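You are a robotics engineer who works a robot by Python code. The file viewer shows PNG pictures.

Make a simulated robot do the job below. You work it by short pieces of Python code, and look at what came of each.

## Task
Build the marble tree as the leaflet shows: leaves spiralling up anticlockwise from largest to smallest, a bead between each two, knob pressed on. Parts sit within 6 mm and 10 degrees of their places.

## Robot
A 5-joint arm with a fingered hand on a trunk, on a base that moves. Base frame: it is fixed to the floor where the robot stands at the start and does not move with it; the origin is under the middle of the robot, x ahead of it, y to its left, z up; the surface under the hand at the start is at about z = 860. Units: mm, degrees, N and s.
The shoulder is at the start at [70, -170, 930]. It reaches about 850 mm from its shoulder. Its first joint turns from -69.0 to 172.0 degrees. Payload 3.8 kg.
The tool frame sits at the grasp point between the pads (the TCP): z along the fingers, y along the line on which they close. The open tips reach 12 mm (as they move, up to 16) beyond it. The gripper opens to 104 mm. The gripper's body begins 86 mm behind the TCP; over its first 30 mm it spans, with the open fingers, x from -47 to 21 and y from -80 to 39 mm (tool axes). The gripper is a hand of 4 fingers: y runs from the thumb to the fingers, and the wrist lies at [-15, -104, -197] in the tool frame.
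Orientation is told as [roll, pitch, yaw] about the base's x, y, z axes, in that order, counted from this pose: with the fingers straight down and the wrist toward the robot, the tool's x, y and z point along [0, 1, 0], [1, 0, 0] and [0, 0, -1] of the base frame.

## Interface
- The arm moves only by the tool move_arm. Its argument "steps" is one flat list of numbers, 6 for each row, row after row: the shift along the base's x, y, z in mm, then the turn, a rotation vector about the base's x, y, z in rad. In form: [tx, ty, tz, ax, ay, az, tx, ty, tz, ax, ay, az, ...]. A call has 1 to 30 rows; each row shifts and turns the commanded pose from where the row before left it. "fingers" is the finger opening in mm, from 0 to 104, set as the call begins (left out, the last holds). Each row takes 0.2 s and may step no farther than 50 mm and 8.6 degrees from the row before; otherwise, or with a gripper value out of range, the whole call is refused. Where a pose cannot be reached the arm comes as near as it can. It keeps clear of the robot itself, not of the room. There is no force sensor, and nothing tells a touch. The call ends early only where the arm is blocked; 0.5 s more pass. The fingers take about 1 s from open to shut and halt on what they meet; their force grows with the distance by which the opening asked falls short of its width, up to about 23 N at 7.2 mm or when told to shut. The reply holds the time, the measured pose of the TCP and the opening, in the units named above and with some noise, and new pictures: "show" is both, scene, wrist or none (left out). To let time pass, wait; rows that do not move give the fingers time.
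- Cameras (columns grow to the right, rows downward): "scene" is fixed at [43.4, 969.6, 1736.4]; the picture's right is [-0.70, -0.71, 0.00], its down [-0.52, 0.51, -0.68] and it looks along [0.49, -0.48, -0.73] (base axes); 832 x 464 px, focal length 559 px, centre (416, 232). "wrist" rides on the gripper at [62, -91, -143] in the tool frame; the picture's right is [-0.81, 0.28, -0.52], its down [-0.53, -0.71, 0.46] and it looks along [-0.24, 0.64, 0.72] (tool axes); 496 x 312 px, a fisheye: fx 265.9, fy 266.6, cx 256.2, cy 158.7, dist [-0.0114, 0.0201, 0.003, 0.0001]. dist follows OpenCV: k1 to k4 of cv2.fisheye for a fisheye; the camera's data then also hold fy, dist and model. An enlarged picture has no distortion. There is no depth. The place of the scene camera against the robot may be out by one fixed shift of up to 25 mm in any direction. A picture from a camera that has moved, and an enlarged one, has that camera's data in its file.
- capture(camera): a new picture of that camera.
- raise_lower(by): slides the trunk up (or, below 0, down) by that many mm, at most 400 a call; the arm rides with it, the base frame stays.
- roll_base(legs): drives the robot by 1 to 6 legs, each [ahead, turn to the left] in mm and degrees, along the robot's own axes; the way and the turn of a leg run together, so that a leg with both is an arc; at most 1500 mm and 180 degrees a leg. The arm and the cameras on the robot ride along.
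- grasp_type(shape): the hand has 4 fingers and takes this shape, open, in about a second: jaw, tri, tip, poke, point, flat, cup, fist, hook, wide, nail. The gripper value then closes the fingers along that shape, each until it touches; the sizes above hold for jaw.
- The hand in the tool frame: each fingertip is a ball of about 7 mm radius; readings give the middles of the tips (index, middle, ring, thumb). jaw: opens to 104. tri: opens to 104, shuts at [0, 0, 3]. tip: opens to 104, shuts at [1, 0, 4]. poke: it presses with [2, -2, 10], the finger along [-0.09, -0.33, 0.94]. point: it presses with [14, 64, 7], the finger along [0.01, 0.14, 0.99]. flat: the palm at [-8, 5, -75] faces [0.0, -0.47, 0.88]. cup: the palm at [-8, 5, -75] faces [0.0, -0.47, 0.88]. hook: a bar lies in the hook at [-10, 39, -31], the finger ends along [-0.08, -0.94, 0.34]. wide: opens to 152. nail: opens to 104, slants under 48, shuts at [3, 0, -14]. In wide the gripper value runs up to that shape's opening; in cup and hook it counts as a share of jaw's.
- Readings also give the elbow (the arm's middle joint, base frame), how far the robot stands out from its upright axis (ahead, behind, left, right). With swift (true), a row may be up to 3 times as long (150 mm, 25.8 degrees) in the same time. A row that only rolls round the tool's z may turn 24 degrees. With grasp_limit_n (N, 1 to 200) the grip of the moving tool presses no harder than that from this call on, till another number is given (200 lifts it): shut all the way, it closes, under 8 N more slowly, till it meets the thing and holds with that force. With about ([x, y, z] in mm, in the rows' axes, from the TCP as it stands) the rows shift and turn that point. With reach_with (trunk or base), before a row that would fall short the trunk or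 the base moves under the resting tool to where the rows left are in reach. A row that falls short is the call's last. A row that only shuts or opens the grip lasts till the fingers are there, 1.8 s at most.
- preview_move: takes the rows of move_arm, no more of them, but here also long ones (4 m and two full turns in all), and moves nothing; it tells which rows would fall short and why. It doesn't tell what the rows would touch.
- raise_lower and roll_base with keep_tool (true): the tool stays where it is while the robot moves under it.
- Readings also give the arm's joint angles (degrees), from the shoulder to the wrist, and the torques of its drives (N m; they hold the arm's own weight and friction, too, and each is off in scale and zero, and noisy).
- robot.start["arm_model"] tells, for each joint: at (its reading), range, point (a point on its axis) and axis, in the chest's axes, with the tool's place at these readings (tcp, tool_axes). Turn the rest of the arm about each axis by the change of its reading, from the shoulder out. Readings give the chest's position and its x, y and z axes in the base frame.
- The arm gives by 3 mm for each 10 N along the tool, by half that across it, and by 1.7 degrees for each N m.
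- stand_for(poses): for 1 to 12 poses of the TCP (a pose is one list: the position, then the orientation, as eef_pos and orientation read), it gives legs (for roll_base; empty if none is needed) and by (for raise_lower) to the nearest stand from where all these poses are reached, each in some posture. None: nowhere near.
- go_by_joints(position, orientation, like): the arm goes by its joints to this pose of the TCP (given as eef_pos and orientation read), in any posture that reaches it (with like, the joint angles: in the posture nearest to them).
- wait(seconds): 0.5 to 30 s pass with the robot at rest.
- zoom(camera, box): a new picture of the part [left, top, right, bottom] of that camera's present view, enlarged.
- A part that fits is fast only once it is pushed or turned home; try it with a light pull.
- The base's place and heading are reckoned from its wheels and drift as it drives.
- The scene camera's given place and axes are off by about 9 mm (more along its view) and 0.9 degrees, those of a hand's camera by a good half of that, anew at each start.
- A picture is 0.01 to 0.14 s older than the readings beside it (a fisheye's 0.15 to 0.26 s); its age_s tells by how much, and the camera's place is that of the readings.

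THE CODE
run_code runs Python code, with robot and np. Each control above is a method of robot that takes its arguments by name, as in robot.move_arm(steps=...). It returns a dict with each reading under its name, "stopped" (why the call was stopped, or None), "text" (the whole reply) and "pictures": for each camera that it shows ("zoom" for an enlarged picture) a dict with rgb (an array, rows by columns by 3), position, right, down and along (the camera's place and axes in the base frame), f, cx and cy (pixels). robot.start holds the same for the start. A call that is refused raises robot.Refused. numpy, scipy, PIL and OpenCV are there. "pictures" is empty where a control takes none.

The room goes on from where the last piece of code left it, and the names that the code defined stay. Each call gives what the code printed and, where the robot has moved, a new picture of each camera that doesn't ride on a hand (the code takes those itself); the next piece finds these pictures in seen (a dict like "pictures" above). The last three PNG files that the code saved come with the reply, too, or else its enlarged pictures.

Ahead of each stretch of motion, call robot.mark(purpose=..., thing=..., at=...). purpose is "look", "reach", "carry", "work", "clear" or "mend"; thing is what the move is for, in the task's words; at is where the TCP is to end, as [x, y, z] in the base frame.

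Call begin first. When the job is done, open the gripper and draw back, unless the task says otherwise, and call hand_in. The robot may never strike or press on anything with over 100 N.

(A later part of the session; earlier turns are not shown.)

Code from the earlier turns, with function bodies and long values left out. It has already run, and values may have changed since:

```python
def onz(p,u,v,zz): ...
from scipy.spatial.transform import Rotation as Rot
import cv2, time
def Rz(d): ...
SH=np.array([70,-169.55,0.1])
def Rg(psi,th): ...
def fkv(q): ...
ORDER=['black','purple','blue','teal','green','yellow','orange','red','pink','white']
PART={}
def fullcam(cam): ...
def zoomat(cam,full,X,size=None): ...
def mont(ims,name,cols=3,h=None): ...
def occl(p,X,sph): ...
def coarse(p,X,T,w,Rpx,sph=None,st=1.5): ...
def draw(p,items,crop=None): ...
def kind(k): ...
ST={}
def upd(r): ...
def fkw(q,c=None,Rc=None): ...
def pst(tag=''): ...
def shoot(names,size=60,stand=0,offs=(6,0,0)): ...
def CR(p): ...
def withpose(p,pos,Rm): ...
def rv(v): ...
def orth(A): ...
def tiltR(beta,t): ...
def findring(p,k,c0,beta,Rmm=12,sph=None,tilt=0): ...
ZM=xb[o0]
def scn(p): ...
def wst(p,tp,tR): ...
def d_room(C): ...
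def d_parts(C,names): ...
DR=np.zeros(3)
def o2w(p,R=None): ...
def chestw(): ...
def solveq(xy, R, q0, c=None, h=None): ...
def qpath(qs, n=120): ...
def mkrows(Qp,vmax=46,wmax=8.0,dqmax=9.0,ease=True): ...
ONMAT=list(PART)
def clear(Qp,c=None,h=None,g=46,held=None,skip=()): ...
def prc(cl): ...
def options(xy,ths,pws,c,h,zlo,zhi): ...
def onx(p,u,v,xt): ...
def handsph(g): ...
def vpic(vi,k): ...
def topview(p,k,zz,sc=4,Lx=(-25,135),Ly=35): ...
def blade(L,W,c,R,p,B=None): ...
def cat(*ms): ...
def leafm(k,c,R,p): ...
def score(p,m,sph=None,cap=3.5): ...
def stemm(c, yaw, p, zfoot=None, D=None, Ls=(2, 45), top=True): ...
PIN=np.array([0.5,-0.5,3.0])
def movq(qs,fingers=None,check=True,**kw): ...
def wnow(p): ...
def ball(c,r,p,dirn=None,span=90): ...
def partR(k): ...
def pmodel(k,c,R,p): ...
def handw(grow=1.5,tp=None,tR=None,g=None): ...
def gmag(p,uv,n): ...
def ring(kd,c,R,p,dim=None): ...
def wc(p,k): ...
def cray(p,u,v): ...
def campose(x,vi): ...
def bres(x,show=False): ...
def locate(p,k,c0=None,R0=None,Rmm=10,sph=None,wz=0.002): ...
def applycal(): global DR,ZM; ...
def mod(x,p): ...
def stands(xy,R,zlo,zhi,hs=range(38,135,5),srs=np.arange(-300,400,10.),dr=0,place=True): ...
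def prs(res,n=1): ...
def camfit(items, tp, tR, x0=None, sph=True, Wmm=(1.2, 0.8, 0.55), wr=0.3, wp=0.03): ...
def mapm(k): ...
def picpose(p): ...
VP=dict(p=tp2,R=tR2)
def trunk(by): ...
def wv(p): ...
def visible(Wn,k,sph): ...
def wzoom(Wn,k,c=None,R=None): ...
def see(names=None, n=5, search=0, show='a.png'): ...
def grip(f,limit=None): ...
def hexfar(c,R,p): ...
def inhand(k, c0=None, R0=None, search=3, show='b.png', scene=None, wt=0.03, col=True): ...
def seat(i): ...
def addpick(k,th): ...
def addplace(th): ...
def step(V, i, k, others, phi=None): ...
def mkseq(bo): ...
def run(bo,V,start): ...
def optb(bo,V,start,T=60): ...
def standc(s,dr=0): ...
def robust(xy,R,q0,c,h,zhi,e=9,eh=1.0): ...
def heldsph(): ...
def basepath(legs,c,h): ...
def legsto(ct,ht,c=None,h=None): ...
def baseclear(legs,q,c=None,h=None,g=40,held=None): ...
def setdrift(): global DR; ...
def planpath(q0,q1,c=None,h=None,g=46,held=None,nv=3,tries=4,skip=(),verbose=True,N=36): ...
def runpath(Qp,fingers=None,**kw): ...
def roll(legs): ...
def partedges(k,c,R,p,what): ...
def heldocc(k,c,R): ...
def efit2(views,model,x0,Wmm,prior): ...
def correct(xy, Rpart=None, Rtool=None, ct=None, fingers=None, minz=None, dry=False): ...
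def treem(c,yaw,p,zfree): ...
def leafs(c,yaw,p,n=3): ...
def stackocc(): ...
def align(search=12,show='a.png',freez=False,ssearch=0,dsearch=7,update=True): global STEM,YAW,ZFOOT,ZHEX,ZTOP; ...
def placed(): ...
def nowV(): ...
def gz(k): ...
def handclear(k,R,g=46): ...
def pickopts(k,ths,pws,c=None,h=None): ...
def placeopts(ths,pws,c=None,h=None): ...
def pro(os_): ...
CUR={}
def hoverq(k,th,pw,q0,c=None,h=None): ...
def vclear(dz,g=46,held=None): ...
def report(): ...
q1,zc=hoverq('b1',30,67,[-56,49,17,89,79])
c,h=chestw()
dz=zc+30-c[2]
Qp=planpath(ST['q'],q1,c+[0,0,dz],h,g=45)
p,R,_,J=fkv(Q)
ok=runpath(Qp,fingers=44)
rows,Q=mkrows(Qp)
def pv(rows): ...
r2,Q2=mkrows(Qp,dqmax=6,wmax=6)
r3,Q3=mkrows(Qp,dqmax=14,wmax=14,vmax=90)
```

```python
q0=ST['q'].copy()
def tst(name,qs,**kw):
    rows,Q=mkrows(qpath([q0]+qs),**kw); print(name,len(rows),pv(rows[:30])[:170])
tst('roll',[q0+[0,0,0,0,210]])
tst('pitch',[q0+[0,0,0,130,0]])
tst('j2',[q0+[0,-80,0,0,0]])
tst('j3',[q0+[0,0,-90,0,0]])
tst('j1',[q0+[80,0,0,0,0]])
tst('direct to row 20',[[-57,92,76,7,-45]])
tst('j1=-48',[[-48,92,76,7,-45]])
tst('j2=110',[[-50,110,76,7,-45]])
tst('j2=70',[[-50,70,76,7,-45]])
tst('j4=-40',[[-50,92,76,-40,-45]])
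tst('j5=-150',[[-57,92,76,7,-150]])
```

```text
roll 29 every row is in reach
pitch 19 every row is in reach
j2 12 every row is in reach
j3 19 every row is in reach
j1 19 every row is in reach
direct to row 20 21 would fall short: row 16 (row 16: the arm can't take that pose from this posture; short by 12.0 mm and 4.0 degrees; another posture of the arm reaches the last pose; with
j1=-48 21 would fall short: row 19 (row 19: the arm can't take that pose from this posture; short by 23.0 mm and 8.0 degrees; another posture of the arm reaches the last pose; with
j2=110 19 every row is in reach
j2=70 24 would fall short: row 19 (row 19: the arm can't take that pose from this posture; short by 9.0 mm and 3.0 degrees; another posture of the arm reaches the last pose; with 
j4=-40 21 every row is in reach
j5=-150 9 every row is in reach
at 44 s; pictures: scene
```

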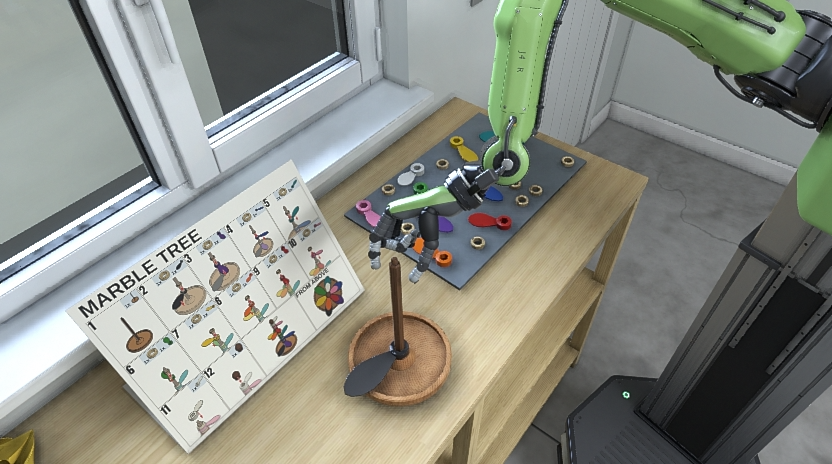

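```python
def diag(name,qs):
    rows,Q=mkrows(qpath([q0]+qs)); t=pv(rows[:30]); p,R,ps,J=fkv(Q)
    J6=np.concatenate([J,np.tile(np.array([0,0,1,0,0,0.])[None,:,None],(len(J),1,1))],2)
    Js=J*np.array([1/2.5]*3+[1]*3)[None,:,None]
    print(name,t[:60]); print('  det6',np.linalg.det(J6).round(1)[8:]); print('  sig',np.linalg.svd(Js,compute_uv=False)[:,-1].round(2)[8:])
    W=ps[:,3]-SH; print('  tcp',p[8::3].round().tolist())
diag('direct',[[-57,92,76,7,-45]]); diag('j1=-48',[[-48,92,76,7,-45]]); diag('j2=70',[[-50,70,76,7,-45]]); diag('j2=110',[[-50,110,76,7,-45]]); diag('j4=-40',[[-50,92,76,-40,-45]]); diag('roll',[q0+[0,0,0,0,210]])
```

```text
direct would fall short: row 16 (row 16: the arm can't take that po
  det6 [16.1 17.  17.8 18.7 19.7 20.6 21.5 22.5 23.5 24.4 25.4 26.3 26.8 27. ]
  sig [0.42 0.42 0.42 0.42 0.42 0.42 0.42 0.42 0.41 0.41 0.41 0.41 0.41 0.42]
  tcp [[545.0, -500.0, -297.0], [519.0, -550.0, -322.0], [480.0, -596.0, -350.0], [431.0, -638.0, -382.0], [381.0, -665.0, -409.0]]
j1=-48 would fall short: row 19 (row 19: the arm can't take that po
  det6 [15.6 16.3 17.  17.7 18.4 19.1 19.8 20.5 21.2 21.9 22.6 23.3 23.7 23.9]
  sig [0.42 0.42 0.42 0.42 0.42 0.42 0.42 0.42 0.41 0.41 0.41 0.41 0.41 0.42]
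  tcp [[563.0, -500.0, -268.0], [545.0, -549.0, -282.0], [517.0, -596.0, -303.0], [479.0, -638.0, -330.0], [440.0, -665.0, -356.0]]
j2=70 would fall short: row 19 (row 19: the arm can't take that po
  det6 [15.  15.7 16.3 16.9 17.6 18.3 18.9 19.6 20.3 21.1 21.8 22.5 23.2 23.9 24.6 24.9 25.1]
  sig [0.36 0.35 0.35 0.34 0.33 0.32 0.32 0.32 0.33 0.34 0.35 0.37 0.4  0.42 0.43 0.44 0.44]
  tcp [[531.0, -507.0, -297.0], [499.0, -553.0, -326.0], [455.0, -593.0, -362.0], [402.0, -624.0, -403.0], [341.0, -641.0, -449.0], [284.0, -644.0, -489.0]]
j2=110 every row is in reach
  det6 [15.8 16.5 17.2 17.9 18.5 19.1 19.7 20.3 20.8 21.2 21.5 21.6]
  sig [0.47 0.47 0.48 0.49 0.49 0.49 0.49 0.48 0.47 0.46 0.46 0.45]
  tcp [[588.0, -486.0, -249.0], [584.0, -532.0, -252.0], [570.0, -579.0, -259.0], [548.0, -623.0, -270.0]]
j4=-40 every row is in reach
  det6 [9.7 9.3 8.8 8.3 7.8 7.1 6.4 5.7 4.9 4.  3.2 2.2 1.7 1.5]
  sig [0.34 0.32 0.3  0.28 0.25 0.23 0.2  0.18 0.15 0.12 0.09 0.06 0.04 0.03]
  tcp [[561.0, -554.0, -235.0], [532.0, -626.0, -237.0], [486.0, -695.0, -246.0], [424.0, -757.0, -261.0], [361.0, -801.0, -279.0]]
roll every row is in reach
  det6 [10.4 10.4 10.4 10.4 10.4 10.4 10.4 10.4 10.4 10.4 10.4 10.4 10.4 10.4 10.4 10.4 10.4 10.4 10.4 10.4 10.4 10.4]
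  sig [0.38 0.38 0.38 0.37 0.37 0.37 0.37 0.37 0.37 0.37 0.37 0.37 0.37 0.37 0.37 0.37 0.37 0.38 0.38 0.38 0.38 0.39]
  tcp [[581.0, -409.0, -222.0], [581.0, -422.0, -215.0], [577.0, -437.0, -213.0], [570.0, -450.0, -216.0], [560.0, -460.0, -224.0], [551.0, -465.0, -235.0], [542.0, -463.0, -248.0], [539.0, -460.0, -256.0]]
at 44 s; pictures: scene
```

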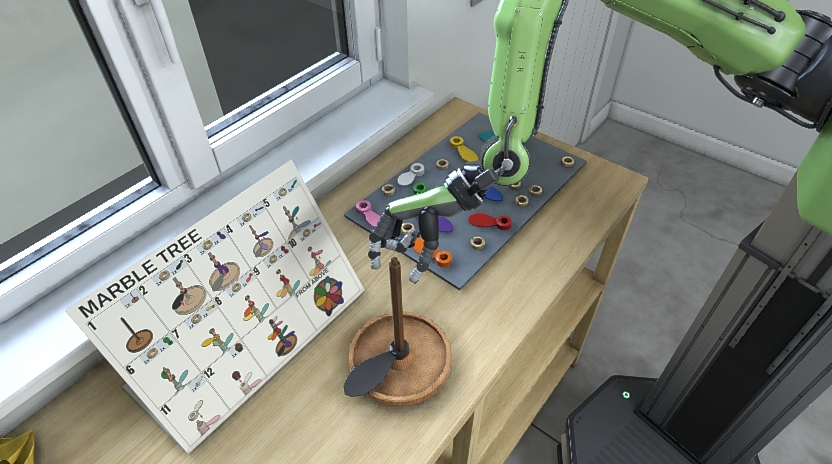

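```python
def dets(Q):
    p,R,ps,J=fkv(Q); Jr=np.einsum('nji,njk->nik',R,J[:,3:]); out={}
    for nm,idx in (('free z',[0,1]),('free x',[1,2]),('free y',[0,2])): out[nm]=np.linalg.det(np.concatenate([J[:,:3],Jr[:,idx]],1))
    out['free yaw']=np.linalg.det(J[:,:5]); out['tool z']=R[:,2,2]*100
    return out
def diag(name,Qp):
    rows,Q=mkrows(Qp); t=pv(rows[:30]); print(name,t[:40])
    for k,v in dets(Q).items(): print('   %-8s'%k,v.round(0).astype(int)[10:24])
diag('planned',Qp)
for nm,q in (('direct',[-57,92,76,7,-45]),('j1',[-48,92,76,7,-45]),('j2=70',[-50,70,76,7,-45]),('j2=110',[-50,110,76,7,-45])): diag(nm,qpath([q0,q]))
```

```text
planned would fall short: row 16, 19, 21, 22, 23
   free z   [ 15  14  14  13  13  11   9   6   2  -3  -8 -12 -15 -16]
   free x   [-36 -36 -36 -37 -38 -39 -38 -35 -29 -19  -4  15  38  64]
   free y   [ 24  24  23  23  22  20  16  10   2  -6 -14 -20 -24 -23]
   free yaw [-14  -9  -4   0   4   7   8   8   5   0  -8 -17 -27 -37]
   tool z   [-33 -29 -27 -24 -23 -23 -24 -26 -30 -34 -39 -45 -51 -57]
direct would fall short: row 16 (row 16: the ar
   free z   [22 17 11  6  2 -2 -5 -8 -9 -9 -9 -9]
   free x   [-77 -77 -74 -70 -64 -57 -48 -38 -27 -15  -8  -5]
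   free y   [ 35  26  18  10   3  -3  -9 -13 -15 -16 -16 -15]
   free yaw [-20 -17 -14 -12 -10  -8  -7  -7  -7  -7  -8  -8]
   tool z   [-30 -28 -26 -25 -25 -26 -27 -29 -32 -35 -37 -38]
j1 would fall short: row 19 (row 19: the ar
   free z   [22 17 12  7  2 -2 -5 -8 -9 -9 -9 -9]
   free x   [-77 -77 -74 -70 -64 -57 -48 -38 -27 -15  -8  -5]
   free y   [ 35  26  18  10   3  -3  -9 -13 -15 -16 -16 -15]
   free yaw [-20 -16 -13 -11  -9  -7  -6  -6  -6  -8  -9  -9]
   tool z   [-23 -20 -17 -16 -15 -14 -15 -17 -19 -22 -24 -25]
j2=70 would fall short: row 19 (row 19: the ar
   free z   [23 19 16 13 10  9  8  8  9 10 13 17 21 24]
   free x   [-47 -44 -39 -33 -26 -18 -10   0   9  19  29  38  47  51]
   free y   [37 31 26 21 17 14 12 11 11 13 16 21 26 30]
   free yaw [ -4   1   4   7   9  10  10   9   7   4   1  -4  -9 -13]
   tool z   [-28 -25 -22 -21 -20 -20 -20 -22 -24 -27 -30 -34 -39 -41]
j2=110 every row is in reach
   free z   [ 18  10   2  -6 -14 -21 -28 -33 -36 -37]
   free x   [-108 -110 -109 -105  -99  -90  -78  -65  -56  -52]
   free y   [ 28  16   3  -9 -20 -31 -40 -48 -51 -53]
   free yaw [-41 -40 -38 -36 -35 -34 -33 -33 -33 -33]
   tool z   [-23 -20 -17 -16 -15 -15 -16 -18 -19 -20]
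at 44 s; pictures: scene
```

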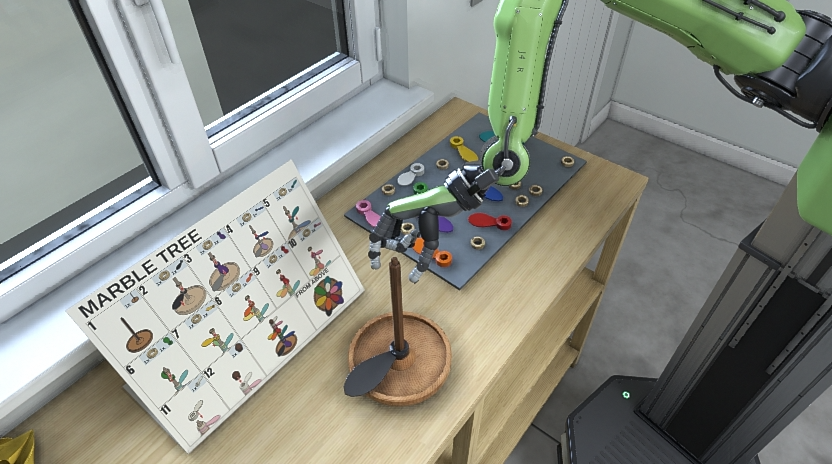

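```python
rows,Q=mkrows(Qp)
for i,e in [(2,-4),(2,-2),(2,-1),(2,1),(2,2),(2,4),(0,-3),(0,3),(1,-3),(1,3),(3,.015),(3,-.015),(4,.015),(4,-.015),(5,.015),(5,-.015)]:
    r2=rows[:30].copy(); r2[0,i]+=e; print(i,e,pv(r2).split('(')[0])
```

```text
2 -4 every row is in reach
2 -2 every row is in reach
2 -1 every row is in reach
2 1 would fall short: row 16, 18, 19, 20, 21, 22, 23, 24, 25, 26, 27, 28, 29, 30 
2 2 would fall short: row 13, 16, 18, 19, 20, 21, 22, 23, 24, 25, 26, 27, 28, 29, 30 
2 4 would fall short: row 12, 14, 16, 17, 18, 19, 20, 21, 22, 23, 24, 25, 26, 27, 28, 29, 30 
0 -3 would fall short: row 16, 19, 21, 22, 23, 24, 25, 26, 27, 28, 29, 30 
0 3 every row is in reach
1 -3 would fall short: row 14, 16, 18, 19, 20, 21, 22, 23, 24, 25, 26, 27, 28, 29, 30 
1 3 every row is in reach
3 0.015 would fall short: row 16, 19, 21, 22, 23, 24, 25, 26, 27, 28, 29, 30 
3 -0.015 would fall short: row 16, 18, 19, 20, 21, 22, 23, 24, 25, 26, 27, 28, 29, 30 
4 0.015 would fall short: row 19, 21, 22, 23, 24, 25, 26, 27, 28, 29, 30 
4 -0.015 would fall short: row 13, 17, 18, 19, 20, 21, 22, 23, 24, 25, 26, 27, 28, 29, 30 
5 0.015 would fall short: row 19, 21, 22, 23, 24, 25, 26, 27, 28, 29, 30 
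5 -0.015 would fall short: row 12, 16, 18, 19, 20, 21, 22, 23, 24, 25, 26, 27, 28, 29, 30
at 44 s; pictures: scene
```

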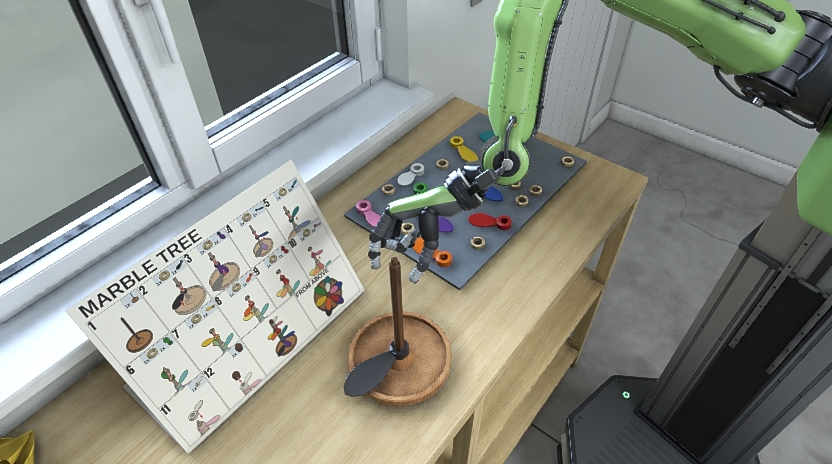

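```python
def okrows(rows): return robot.preview_move(steps=np.asarray(rows).ravel().tolist())['text'].startswith('every row')
def centre(rows,always):
    if not always and okrows(rows): return rows,np.zeros(3)
    for ax in (2,1,0):
        g=np.arange(-6,6.1,1.); ok=[]
        for e in g:
            r2=rows.copy(); r2[0,ax]+=e; ok.append(okrows(r2))
        ok=np.array(ok)
        if ok.any():
            e=0.5*(g[ok].min()+g[ok].max())
            if ok[0] or ok[-1]: e=0. if ok[4:9].all() else (g[ok].max()-2.5 if ok[0] else g[ok].min()+2.5)
            r2=rows.copy(); r2[0,ax]+=e
            if okrows(r2): return r2,np.eye(3)[ax]*e
    return None,None
def runpath(Qp,fingers=None,**kw):
    rows,Q=mkrows(Qp,**{k:kw.pop(k) for k in ('vmax','wmax') if k in kw}); p0,R0=fkw(Qp[0]); n=len(rows)
    cuts=[0,n] if n<=30 else [0,(n+1)//2,n]; tot=np.zeros(3)
    for a_,b_ in zip(cuts[:-1],cuts[1:]):
        rr,e=centre(rows[a_:b_],n>6)
        if rr is None: print('PREVIEW',pv(rows[a_:b_])); return False
        tot+=e; a=dict(steps=rr.ravel().tolist(),**kw)
        if fingers is not None: a['fingers']=fingers
        r=upd(robot.move_arm(**a))
        if r['stopped']: print('STOPPED',r['text']); return False
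    A=Rz(DR[2]); p1,R1=fkw(Qp[-1]); dR=A@R1@R0.T@A.T
    if n>6: pf,Rf=fkw(ST['q']); VP['p'],VP['R']=o2w((pf+ST['p'])/2,ST['R'])
    else: VP['p']=VP['p']+A@(p1-p0); VP['R']=dR@VP['R']
    print('  moved',n,'rows, offset',tot,'q err',(ST['q']-Qp[-1]).round(1)); return True
Qp=planpath(ST['q'],q1,g=45)
ok=runpath(Qp,fingers=44); pst()
if ok:
    see(search=7); report(); setdrift()
    mont([fullcam('wrist')['rgb']],'w.png',h=624)
```

```text
path 44 rows, 812 mm (straight 709), worst penalty 0.5 {'table': (29, 1.0), 'wall': (122, 0.48), 'parts': (22, 0.99), 'stem': (12, 0.0), 'tree': (97, 0.42)}
  moved 44 rows, offset [ 0.   0.  -1.5] q err [ -4.   19.5  18.7  -4.4 -20.4]
 t 52.5 tcp [587.6 143.8 948.9] psi 106.0 th 16.0 lev 10.0 q [-59.3  68.   35.   84.8  59.6] chest [ -20.2  123.7 1370.7] h 85.42 g 44.4 | fk err [ 0.7 -0.  -0.4] [-0.  -0.   0.1] stopped None
  offsets [('b4', [1.0, 1.7, -0.0], 128), ('b2', [1.1, 1.6, 0.2], 133), ('b3', [1.1, 1.6, 0.0], 130), ('red', [0.8, 3.4, -1.5], 115), ('b6', [1.4, 1.1, 0.4], 97)]
  see ['b4', 'b2', 'b3', 'red', 'b6'] shift [-0.8  -1.67 -0.4   0.19  0.19  0.18] {'n': 619, 'inl': 0.93, 'med': 0.066}
  pinch - part [ 58.71 150.08  69.46] along closing line 139.8 across -94.4 level 10.2
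  drift [ 2.41 -1.97 -0.8 ] dz -0.4 base s,d,h 123 1 84.6
at 52 s; pictures: scene, a.png, w.png
```

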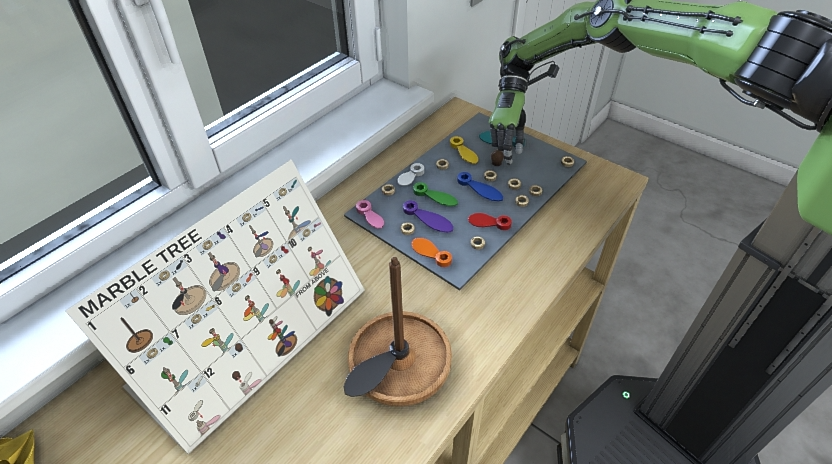

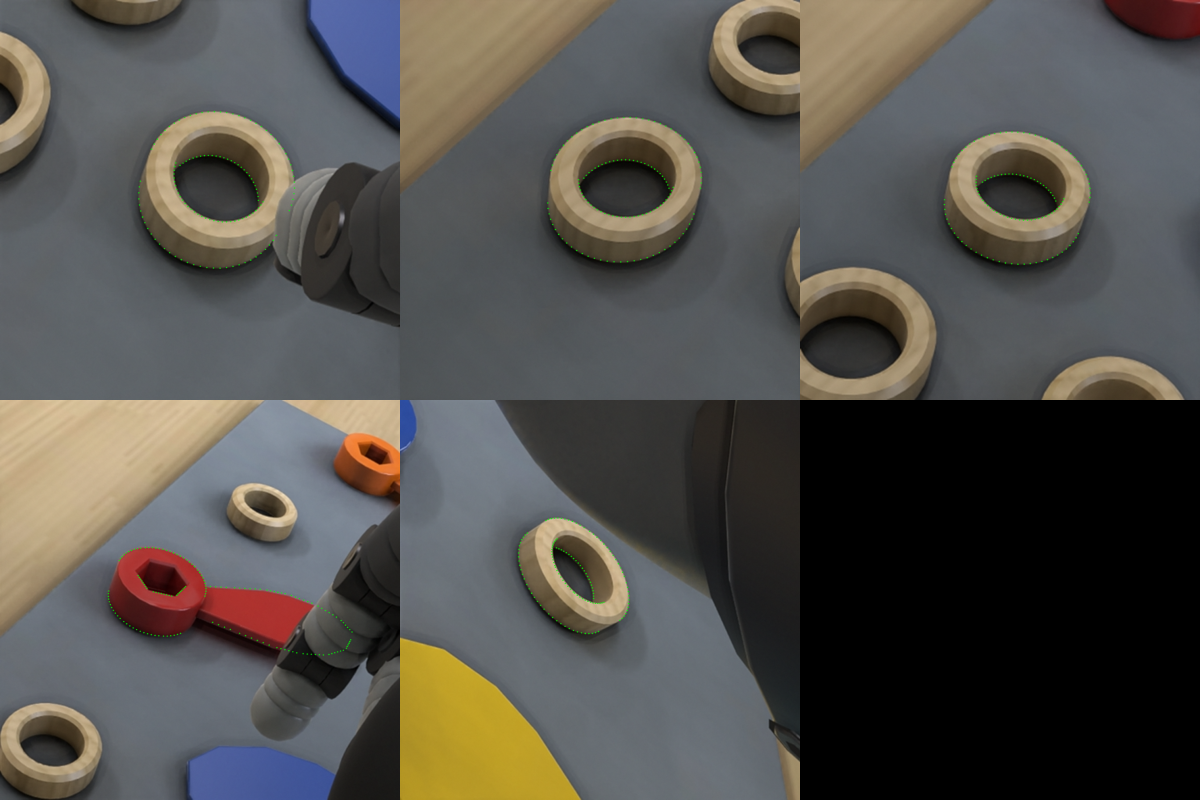

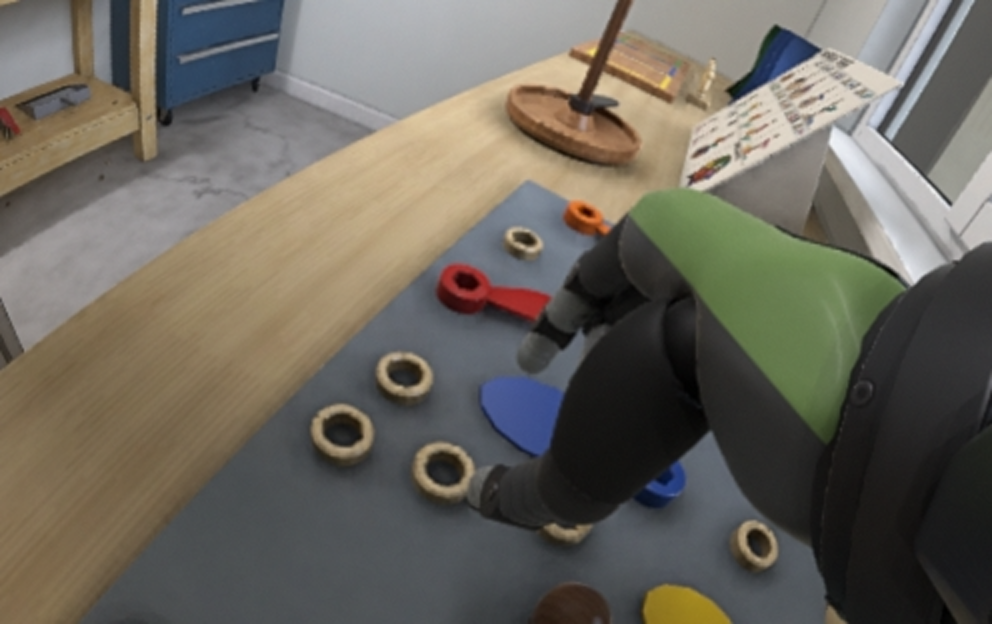

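```python
print(ST['r']['text']); print([k for k in ST['r']]); rows,Q=mkrows(Qp); print(Q[30:].round())
```

```text
time_s: 52.5
eef_pos: [587.6, 143.8, 948.9]
orientation: [16.0, -10.0, 106.0]
grip_width: 44.4
shape: tip
fingertips: [[0.1, 29.2, 3.8], [-9.4, -4.2, -47.1], [-25.6, -6.8, -55.5], [-0.8, -29.6, 3.1]]
joint angles: [-59.3, 68.0, 0.0, 35.0, 0.0, 84.8, 59.6]
joint torques: [-4.68, 6.25, -1.13, -2.01, -0.06, 0.6, 0.1]
elbow: [463.9, 57.7, 1282.5]
out of reach, approached as far as the arm can: row 16 (row 16: the arm is stretched; short by 11.0 mm and 3.0 degrees)
joints allow a turn about the tool's z of: [0.0, 0.0]
trunk travel left (down, up): [-823.0, 117.0]
robot x, y, heading: [-18.4, 125.9, 85.5]
stands out: [272.0, 272.0, 309.0, 776.0]
chest position: [-20.2, 123.7, 1370.7]
chest axes: [[0.0799, 0.9968, 0.0], [-0.9968, 0.0799, 0.0001], [0.0001, 0.0, 1.0]]
['stopped', 'text', 'time_s', 'eef_pos', 'orientation', 'grip_width', 'shape', 'fingertips', 'joint angles', 'joint torques', 'elbow', 'out of reach, approached as far as the arm can', "joints allow a turn about the tool's z of", 'trunk travel left (down, up)', 'robot x, y, heading', 'stands out', 'chest position', 'chest axes', 'pictures']
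[[-56.  82.  64.  54.  15.]
 [-57.  82.  61.  59.  22.]
 [-58.  81.  57.  65.  28.]
 [-59.  80.  53.  70.  34.]
 [-60.  78.  49.  74.  40.]
 [-60.  76.  45.  78.  46.]
 [-60.  74.  41.  81.  52.]
 [-60.  71.  37.  84.  57.]
 [-59.  67.  34.  86.  61.]
 [-59.  64.  30.  87.  66.]
 [-58.  60.  26.  88.  70.]
 [-57.  56.  23.  88.  74.]
 [-56.  52.  19.  89.  77.]
 [-56.  50.  17.  89.  79.]
 [-55.  49.  16.  89.  80.]]
at 52 s; pictures: none, as the robot has not moved
```

```python
WS=np.array([1,1,1,2.5,2.5,2.5])
def normal(q):
    J=fkv(q)[3][0]*WS[:,None]; n=np.linalg.svd(J)[0][:,-1]; n=n/WS; A=ST['Rc']
    return np.r_[A@n[:3],np.radians(A@n[3:])]
def interval(rows,Q,i,n=None,res=0.25):
    # offsets along the normal at row i that the controller accepts
    n=normal(Q[i+1]) if n is None else n
    def ok(e):
        r2=np.vstack([rows[:i+1],n*e]) if i<29 else np.vstack([rows[:i],rows[i]+n*e]); t=robot.preview_move(steps=r2.ravel().tolist())['text']
        return t.startswith('every row') or not re.search(r'\b%d\b'%len(r2),t.split('(')[0])
    for e0 in (0,1.5,-1.5,3,-3,5,-5):
        if ok(e0): break
    else: return None
    out=[]
    for s in (-1,1):
        a,b=e0,e0+s*8
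        while abs(b-a)>res:
            m=(a+b)/2
            if ok(m): a=m
            else: b=m
        out.append((a+b)/2)
    return out
import re
q1,zc=hoverq('b1',30,67,q1); print(q1,zc,ST['c'][2]-zc)
Qp=planpath(ST['q'],q1,g=44,nv=2); rows,Q=mkrows(Qp); t0=time.time()
for i in range(len(rows)): print(i,normal(Q[i+1]).round(3),np.round(interval(rows,Q,i),2))
print(time.time()-t0)
```

```text
[-55.14304345  48.65926793  16.18622134  89.14636327  80.2660772 ] 1341.8575002448079 28.842499755192193
  path 7 rows, 170 mm (straight 166), worst penalty 0.1 {'table': (29, 1.0), 'wall': (176, 0.0), 'parts': (22, 1.0), 'stem': (492, 0.0), 'tree': (417, 0.0)}
0 [ 0.415 -0.089 -0.321  0.001  0.005  0.003] [-2.88  5.88]
1 [ 0.408 -0.129 -0.315  0.002  0.005  0.003] [-2.12  6.62]
2 [ 0.403 -0.171 -0.306  0.002  0.005  0.003] [-2.38  5.62]
3 [-0.396  0.212  0.293 -0.003 -0.005 -0.002] [-4.88  3.88]
4 [-0.386  0.245  0.285 -0.003 -0.004 -0.002] [-5.62  3.38]
5 [-0.379  0.261  0.283 -0.003 -0.004 -0.002] [-5.88  2.62]
6 [-0.375  0.268  0.282 -0.004 -0.004 -0.002] [-6.38  2.38]
19.273179054260254
at 52 s; pictures: scene
```

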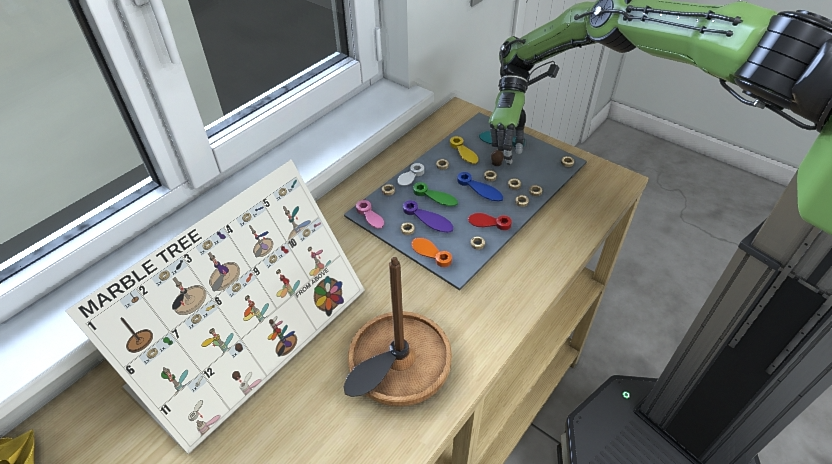

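```python
def centred(rows,Q):
    n=len(rows); N=[normal(q) for q in Q[1:]]
    for i in range(1,n):
        if (N[i]*[1,1,1,143,143,143])@(N[i-1]*[1,1,1,143,143,143])<0: N[i]=-N[i]
    N=np.array(N); idx=sorted(set(list(range(1,n-2,5))+[n-1])); E=np.zeros(n); done=[]; es_=[]
    for i in idx:
        cur=np.interp(np.arange(n),done,es_) if done else np.zeros(n)
        r2=rows+np.diff(np.vstack([np.zeros(6),N*cur[:,None]]),axis=0); iv=interval(r2,Q,i,N[i],res=0.6)
        if iv is None: print('  no band at row',i); return None,None
        done.append(i); es_.append(cur[i]+np.mean(iv))
    cur=np.interp(np.arange(n),done,es_)
    return rows+np.diff(np.vstack([np.zeros(6),N*cur[:,None]]),axis=0),np.round(es_,1)
def runpath(Qp,fingers=None,**kw):
    rows,Q=mkrows(Qp,**{k:kw.pop(k) for k in ('vmax','wmax') if k in kw}); p0,R0=fkw(Qp[0]); n=len(rows)
    cuts=[0,n] if n<=30 else [0,(n+1)//2,n]; offs=[]
    for a_,b_ in zip(cuts[:-1],cuts[1:]):
        rr=rows[a_:b_]
        if n>4 or not okrows(rr): rr,e=centred(rr,Q[a_:b_+1]); offs.append(e)
        if rr is None or not okrows(rr): print('PREVIEW',offs,pv(rows[a_:b_] if rr is None else rr)); return False
        a=dict(steps=rr.ravel().tolist(),**kw)
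        if fingers is not None: a['fingers']=fingers
        r=upd(robot.move_arm(**a)); short=[k for k in r if k.startswith('out of reach')]
        if r['stopped'] or short:
            print('STOPPED',r['stopped'],[r[k] for k in short],offs); pf,Rf=fkw(ST['q']); VP['p'],VP['R']=o2w((pf+ST['p'])/2,ST['R']); return False
    A=Rz(DR[2]); p1,R1=fkw(Qp[-1]); dR=A@R1@R0.T@A.T
    if n>4: pf,Rf=fkw(ST['q']); VP['p'],VP['R']=o2w((pf+ST['p'])/2,ST['R'])
    else: VP['p']=VP['p']+A@(p1-p0); VP['R']=dR@VP['R']
    print('  moved',n,'rows, offsets',[o.tolist() for o in offs],'q err',(ST['q']-Qp[-1]).round(1)); return True
robot.mark(purpose="reach",thing="bead",at=[*PART['b1']['p'].round().tolist(),879])
ok=runpath(Qp,fingers=44); pst()
if ok:
    see(search=5); report(); setdrift()
```

```text
PREVIEW [array([2.2, 4.5])] would fall short: row 4 (row 4: the arm is stretched; short by 13.0 mm and 3.0 degrees; no clear posture reaches the last pose from here; with reach_with the robot looks for a place from which the rows are in reach)
 t 52.5 tcp [587.6 143.8 948.9] psi 106.0 th 16.0 lev 10.0 q [-59.3  68.   35.   84.8  59.6] chest [ -20.2  123.7 1370.7] h 85.42 g 44.4 | fk err [ 0.7 -0.  -0.4] [-0.  -0.   0.1] stopped None
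at 52 s; pictures: scene
```

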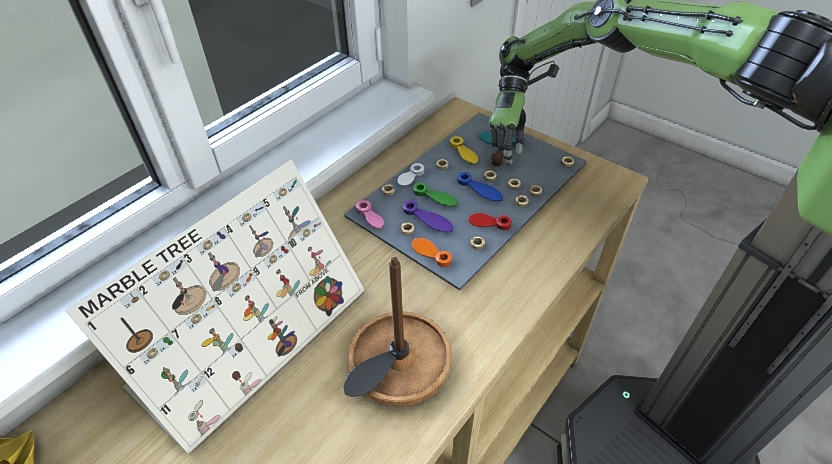

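```python
def rowsfrom(Q,D):
    # rows through the poses of Q, each shifted by the 6-vector D (base axes)
    p,R,_,_=fkv(Q); A=ST['Rc']; p=p@A.T; R=A@R; D=np.vstack([np.zeros(6),D])
    p=p+D[:,:3]; R=Rot.from_rotvec(D[:,3:]).as_matrix()@R
    return np.c_[np.diff(p,axis=0),Rot.from_matrix(R[1:]@R[:-1].transpose(0,2,1)).as_rotvec()]
def lastok(rows):
    t=robot.preview_move(steps=rows.ravel().tolist())['text']; return t.startswith('every row')
def centred(Q,stepn=5):
    n=len(Q)-1; N=[normal(q) for q in Q[1:]]; Wn_=np.array([1,1,1,143,143,143])
    for i in range(1,n):
        if (N[i]*Wn_)@(N[i-1]*Wn_)<0: N[i]=-N[i]
    N=np.array(N); done=[]; es_=[]; widths=[]; todo=sorted(set(list(range(0,n-2,stepn))+[n-1]))
    while todo:
        i=todo.pop(0)
        def ok(e):
            cur=np.interp(np.arange(i+1),done+[i],es_+[e]); return lastok(rowsfrom(Q[:i+2],N[:i+1]*cur[:,None]))
        base=es_[-1] if es_ else 0
        for e0 in base+np.array([0,1.5,-1.5,3,-3,5,-5]):
            if ok(e0): break
        else:
            if done and i-done[-1]>1: todo=[(i+done[-1])//2,i]+todo; continue
            print('  no band at row',i); return None,None
        out=[]
        for s in (-1,1):
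            a,b=e0,e0+s*9.6
            while abs(b-a)>0.7:
                m=(a+b)/2
                if ok(m): a=m
                else: b=m
            out.append((a+b)/2)
        done.append(i); es_.append(np.mean(out)); widths.append(out[1]-out[0])
    cur=np.interp(np.arange(n),done,es_)
    return rowsfrom(Q,N*cur[:,None]),[(round(e,1),round(w,1)) for e,w in zip(map(float,es_),map(float,widths))]
rows,Q=mkrows(Qp); rr,e=centred(Q,2); print(e,okrows(rr),okrows(rows))
```

```text
[(0.6, 4.2), (1.5, 3.6), (0.3, 4.2), (0.9, 4.2)] True True
at 52 s; pictures: scene
```

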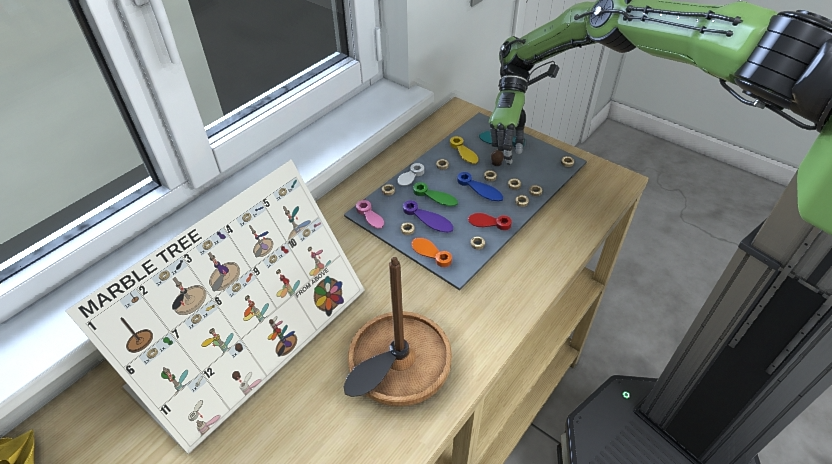

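```python
def chord(Q):
    p,R,_,_=fkv(Q); pm,Rm,_,J=fkv((Q[1:]+Q[:-1])/2); U=np.linalg.svd(J*WS[None,:,None])[0][:,:,-1]
    Rh=Rot.from_rotvec(Rot.from_matrix(R[1:]@R[:-1].transpose(0,2,1)).as_rotvec()/2).as_matrix()@R[:-1]
    e=np.c_[(p[1:]+p[:-1])/2-pm,np.degrees(Rot.from_matrix(Rh@Rm.transpose(0,2,1)).as_rotvec())]*WS
    return (e*U).sum(1)
def runpath(Qp,fingers=None,**kw):
    for f in (1,.87,.75,.65):
        rows,Q=mkrows(Qp,vmax=46*f,wmax=7.9*f,dqmax=10*f)
        if np.abs(chord(Q)).max()<0.9: break
    p0,R0=fkw(Qp[0]); n=len(rows); cuts=np.linspace(0,n,(n-1)//30+2).round().astype(int); offs=[]
    for a_,b_ in zip(cuts[:-1],cuts[1:]):
        rr=rows[a_:b_]
        if n>4 or not okrows(rr): rr,e=centred(Q[a_:b_+1],4); offs.append(e)
        if rr is None or not okrows(rr): print('PREVIEW',offs,pv(rows[a_:b_] if rr is None else rr)); return False
        a=dict(steps=rr.ravel().tolist(),**kw)
        if fingers is not None: a['fingers']=fingers
        r=upd(robot.move_arm(**a)); short=[k for k in r if k.startswith('out of reach')]
        if r['stopped'] or short:
            print('STOPPED',r['stopped'],[r[k] for k in short],offs); pf,Rf=fkw(ST['q']); VP['p'],VP['R']=o2w((pf+ST['p'])/2,ST['R']); return False
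    A=Rz(DR[2]); p1,R1=fkw(Qp[-1]); dR=A@R1@R0.T@A.T
    if n>4: pf,Rf=fkw(ST['q']); VP['p'],VP['R']=o2w((pf+ST['p'])/2,ST['R'])
    else: VP['p']=VP['p']+A@(p1-p0); VP['R']=dR@VP['R']
    print('  moved',n,'rows, chord %.1f'%np.abs(chord(Q)).max(),'offsets',[[x[0] for x in o] for o in offs],'q err',(ST['q']-Qp[-1]).round(1)); return True
ok=runpath(Qp,fingers=44); pst()
if ok:
    see(search=5); report(); setdrift()
```

```text
moved 7 rows, chord 0.2 offsets [[0.6, 0.3, 0.9]] q err [-0.2 -0.1 -0.2  0.8 -0.1]
 t 54.5 tcp [531.7  -9.7 909.9] psi 68.2 th 30.4 lev 0.1 q [-55.3  48.6  16.   89.9  80.2] chest [ -19.8  123.7 1370.6] h 85.42 g 44.4 | fk err [ 2.1 -0.7  0.3] [-0.  -0.   0.2] stopped None
  offsets [('b2', [1.9, -1.1, 0.2], 98), ('b4', [1.8, -0.6, 0.1], 94), ('b3', [1.5, -1.1, 0.1], 90), ('blue', [4.3, 5.7, -3.3], 108), ('red', [1.0, 2.3, -2.2], 118)]
  see ['b2', 'b4', 'b3', 'blue', 'red'] shift [-2.67  0.64 -1.47  0.47  0.1  -0.34] {'n': 603, 'inl': 0.74, 'med': 0.138}
  pinch - part [-3.4  -0.99 29.47] along closing line -2.0 across 2.7 level 0.5
  drift [-0.15  1.85 -1.14] dz -1.5 base s,d,h 127 0 84.3
at 55 s; pictures: scene, a.png
```

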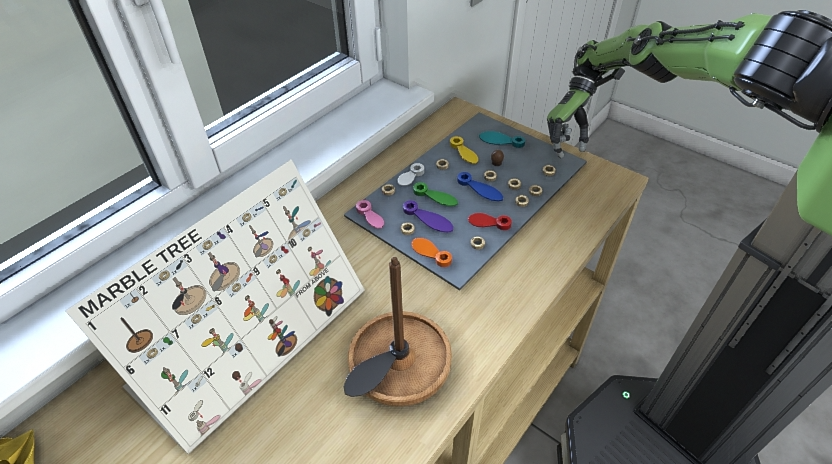

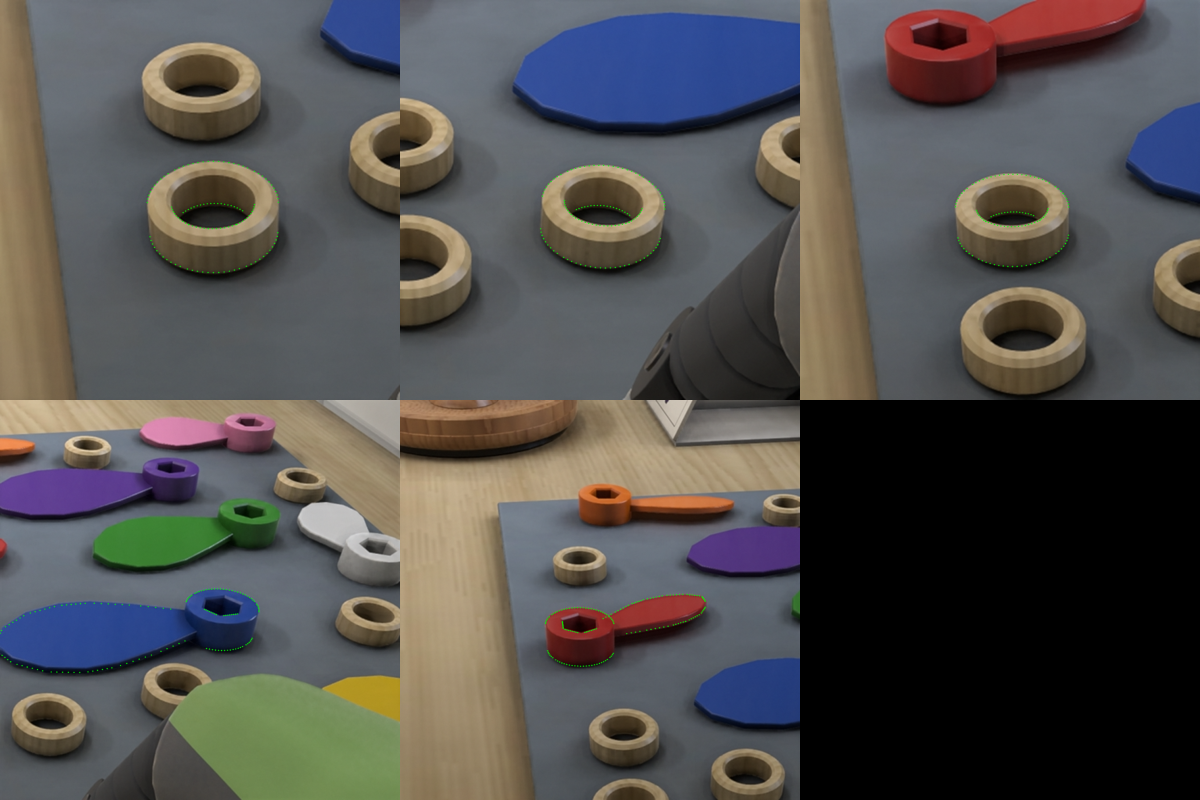

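```python
SC=scn(fullcam('scene')); a=scn(zoomat('scene',SC,np.r_[PART['b1']['p'],ZM+20]+[0,30,0],138)); mont([draw(a,[mapm(k)(a) for k in ('b1','b2','b3','b4')])],'a.png',h=800)
WF=fullcam('wrist'); Wn=wv(WF); mont([draw(Wn,[mapm(k)(Wn) for k in ('b1','b2','b3','b4')])],'w.png')
```

```text
at 55 s; pictures: a.png, w.png
```

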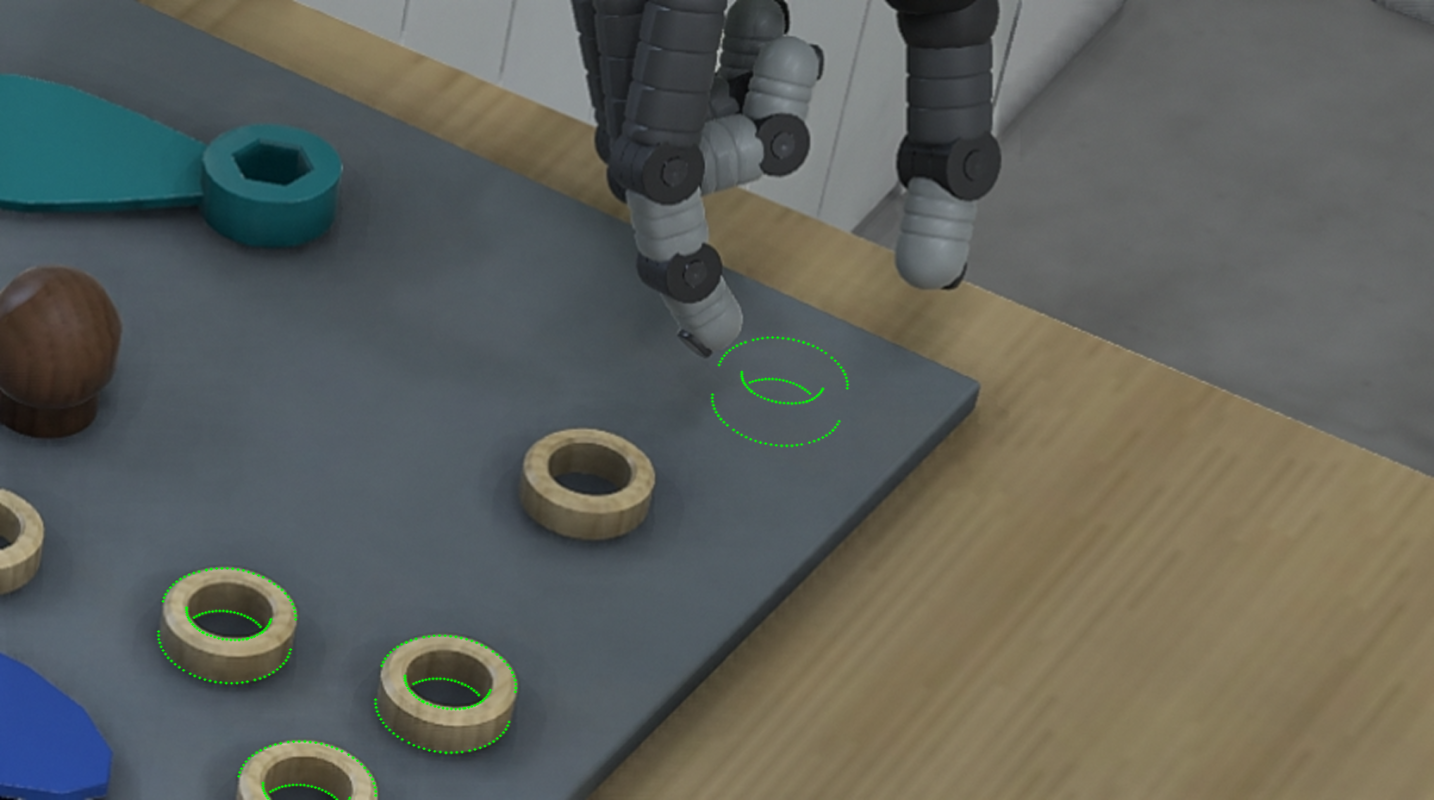

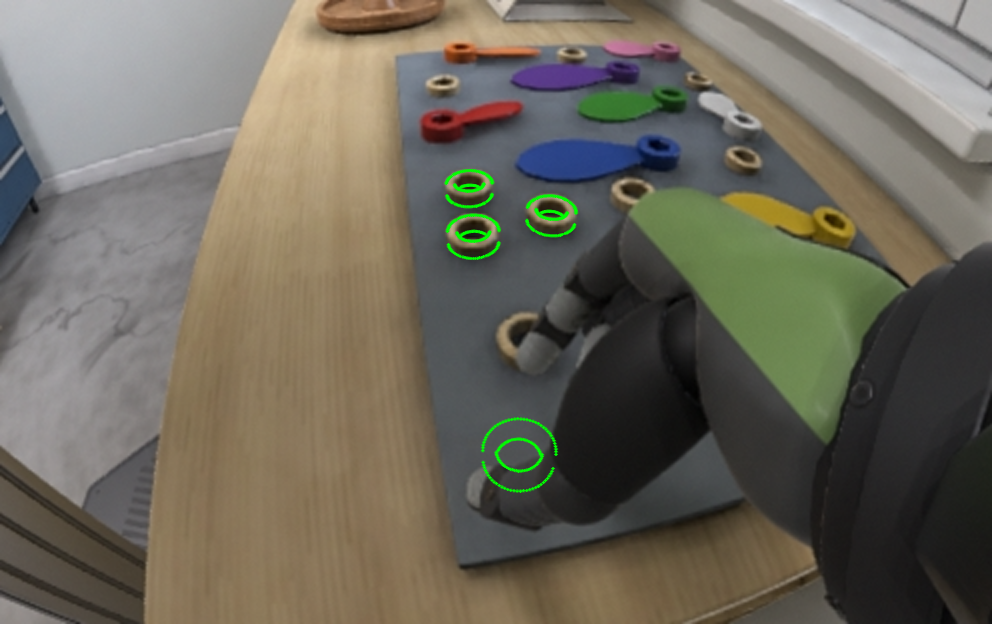

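```python
def scenefind(k,Rmm=3,c0=None,SC=None,update=False):
    SC=scn(fullcam('scene')) if SC is None else SC
    c0=np.r_[PART[k]['p'],ZM] if c0 is None else c0
    p=wc(scn(zoomat('scene',SC,c0+[0,0,7]+(partR(k)[:,0]*40 if k in ORDER else 0),125)),k)
    o=locate(p,k,c0=c0,Rmm=Rmm,wz=0.3); d=o['c']-p['position']; c=p['position']+d*(ZM+(0.2 if k in ORDER else 0)-p['position'][2])/d[2]
    if update:
        PART[k]['p']=c[:2]
        if k in ORDER: PART[k]['beta']+=o['dyaw']
    return c,o
def audit(names=None):
    SC=scn(fullcam('scene')); s=[]
    for k in (names or ONMAT):
        if k=='knob': continue
        c,o=scenefind(k,SC=SC); d=c[:2]-PART[k]['p']; s.append('%s %.1f (%d%%)'%(k,np.linalg.norm(d),100*o['info']['inl']*o['info']['n']/(o['m'][2]>0).sum()))
    print('  audit:',', '.join(s))
c0=onz(a,587/1434*832,495/800*464,ZM+3); c0[2]=ZM
c,o=scenefind('b1',6,c0,update=True); print(c,o['info']); audit()
see(['b2','b4','b3','b1'],search=3); setdrift()
print('pick'); pro(pickopts('b1',(30,33),range(48,84,3)))
```

```text
[544.1604548   42.93422338 868.8776609 ] {'n': 126, 'inl': 0.79, 'med': 0.103}
  audit: purple 0.3 (99%), blue 0.3 (99%), teal 0.3 (82%), green 0.3 (100%), yellow 0.3 (98%), orange 0.4 (82%), red 0.4 (83%), pink 0.2 (96%), white 0.6 (80%), b1 0.0 (80%), b2 0.3 (85%), b3 0.3 (85%), b4 0.3 (83%), b5 0.4 (80%), b6 0.4 (77%), b7 0.4 (81%), b8 0.3 (95%), b9 0.3 (100%)
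  offsets [('b2', [-0.0, -0.4, 0.2], 115), ('b4', [-0.1, -0.1, 0.1], 107), ('b3', [-0.0, -1.3, 0.9], 105), ('b1', [0.2, -0.0, -0.4], 62)]
  see ['b2', 'b4', 'b3', 'b1'] shift [-0.38  0.08  0.76 -0.24 -0.04 -0.12] {'n': 411, 'inl': 0.92, 'med': 0.075}
  drift [-0.49  3.08 -1.27] dz -0.7 base s,d,h 128 0 84.2
pick
  th 30 psi 48 [-42.  44.  14.  73.  89.] z 1425 c 0.74 mar 12 hc 47
  th 30 psi 51 [-44.  45.  17.  74.  88.] z 1416 c 0.71 mar 15 hc 47
  th 30 psi 54 [-46.  46.  19.  74.  87.] z 1407 c 0.68 mar 17 hc 46
  th 30 psi 57 [-48.  47.  21.  75.  86.] z 1398 c 0.68 mar 18 hc 45
  th 30 psi 60 [-50.  49.  23.  76.  86.] z 1388 c 0.68 mar 16 hc 43
  th 30 psi 63 [-52.  50.  25.  77.  84.] z 1379 c 0.70 mar 14 hc 42
  th 30 psi 66 [-54.  51.  26.  78.  83.] z 1370 c 0.71 mar 12 hc 40
  th 30 psi 69 [-56.  53.  28.  79.  82.] z 1361 c 0.73 mar 10 hc 38
  th 30 psi 72 [-57.  54.  29.  80.  81.] z 1352 c 0.74 mar 9 hc 36
  th 30 psi 75 [-59.  55.  30.  81.  80.] z 1343 c 0.76 mar 7 hc 35
  th 30 psi 78 [-61.  57.  31.  83.  78.] z 1334 c 0.77 mar 5 hc 33
  th 33 psi 48 [-42.  44.  12.  78.  92.] z 1408 c 0.76 mar 10 hc 45
  th 33 psi 51 [-44.  46.  15.  78.  91.] z 1399 c 0.74 mar 13 hc 46
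  th 33 psi 54 [-46.  47.  17.  79.  90.] z 1390 c 0.72 mar 15 hc 46
  th 33 psi 57 [-48.  48.  19.  80.  89.] z 1381 c 0.72 mar 17 hc 45
  th 33 psi 60 [-50.  49.  21.  81.  88.] z 1372 c 0.73 mar 16 hc 43
  th 33 psi 63 [-52.  51.  23.  82.  87.] z 1362 c 0.75 mar 14 hc 42
  th 33 psi 66 [-54.  52.  24.  83.  86.] z 1353 c 0.77 mar 12 hc 41
  th 33 psi 69 [-56.  53.  25.  84.  85.] z 1343 c 0.79 mar 10 hc 39
  th 33 psi 72 [-57.  55.  27.  85.  84.] z 1334 c 0.81 mar 9 hc 37
  th 33 psi 75 [-59.  56.  28.  86.  82.] z 1325 c 0.82 mar 7 hc 35
  th 33 psi 78 [-61.  58.  29.  87.  81.] z 1317 c 0.84 mar 5 hc 33
at 55 s; pictures: a.png
```

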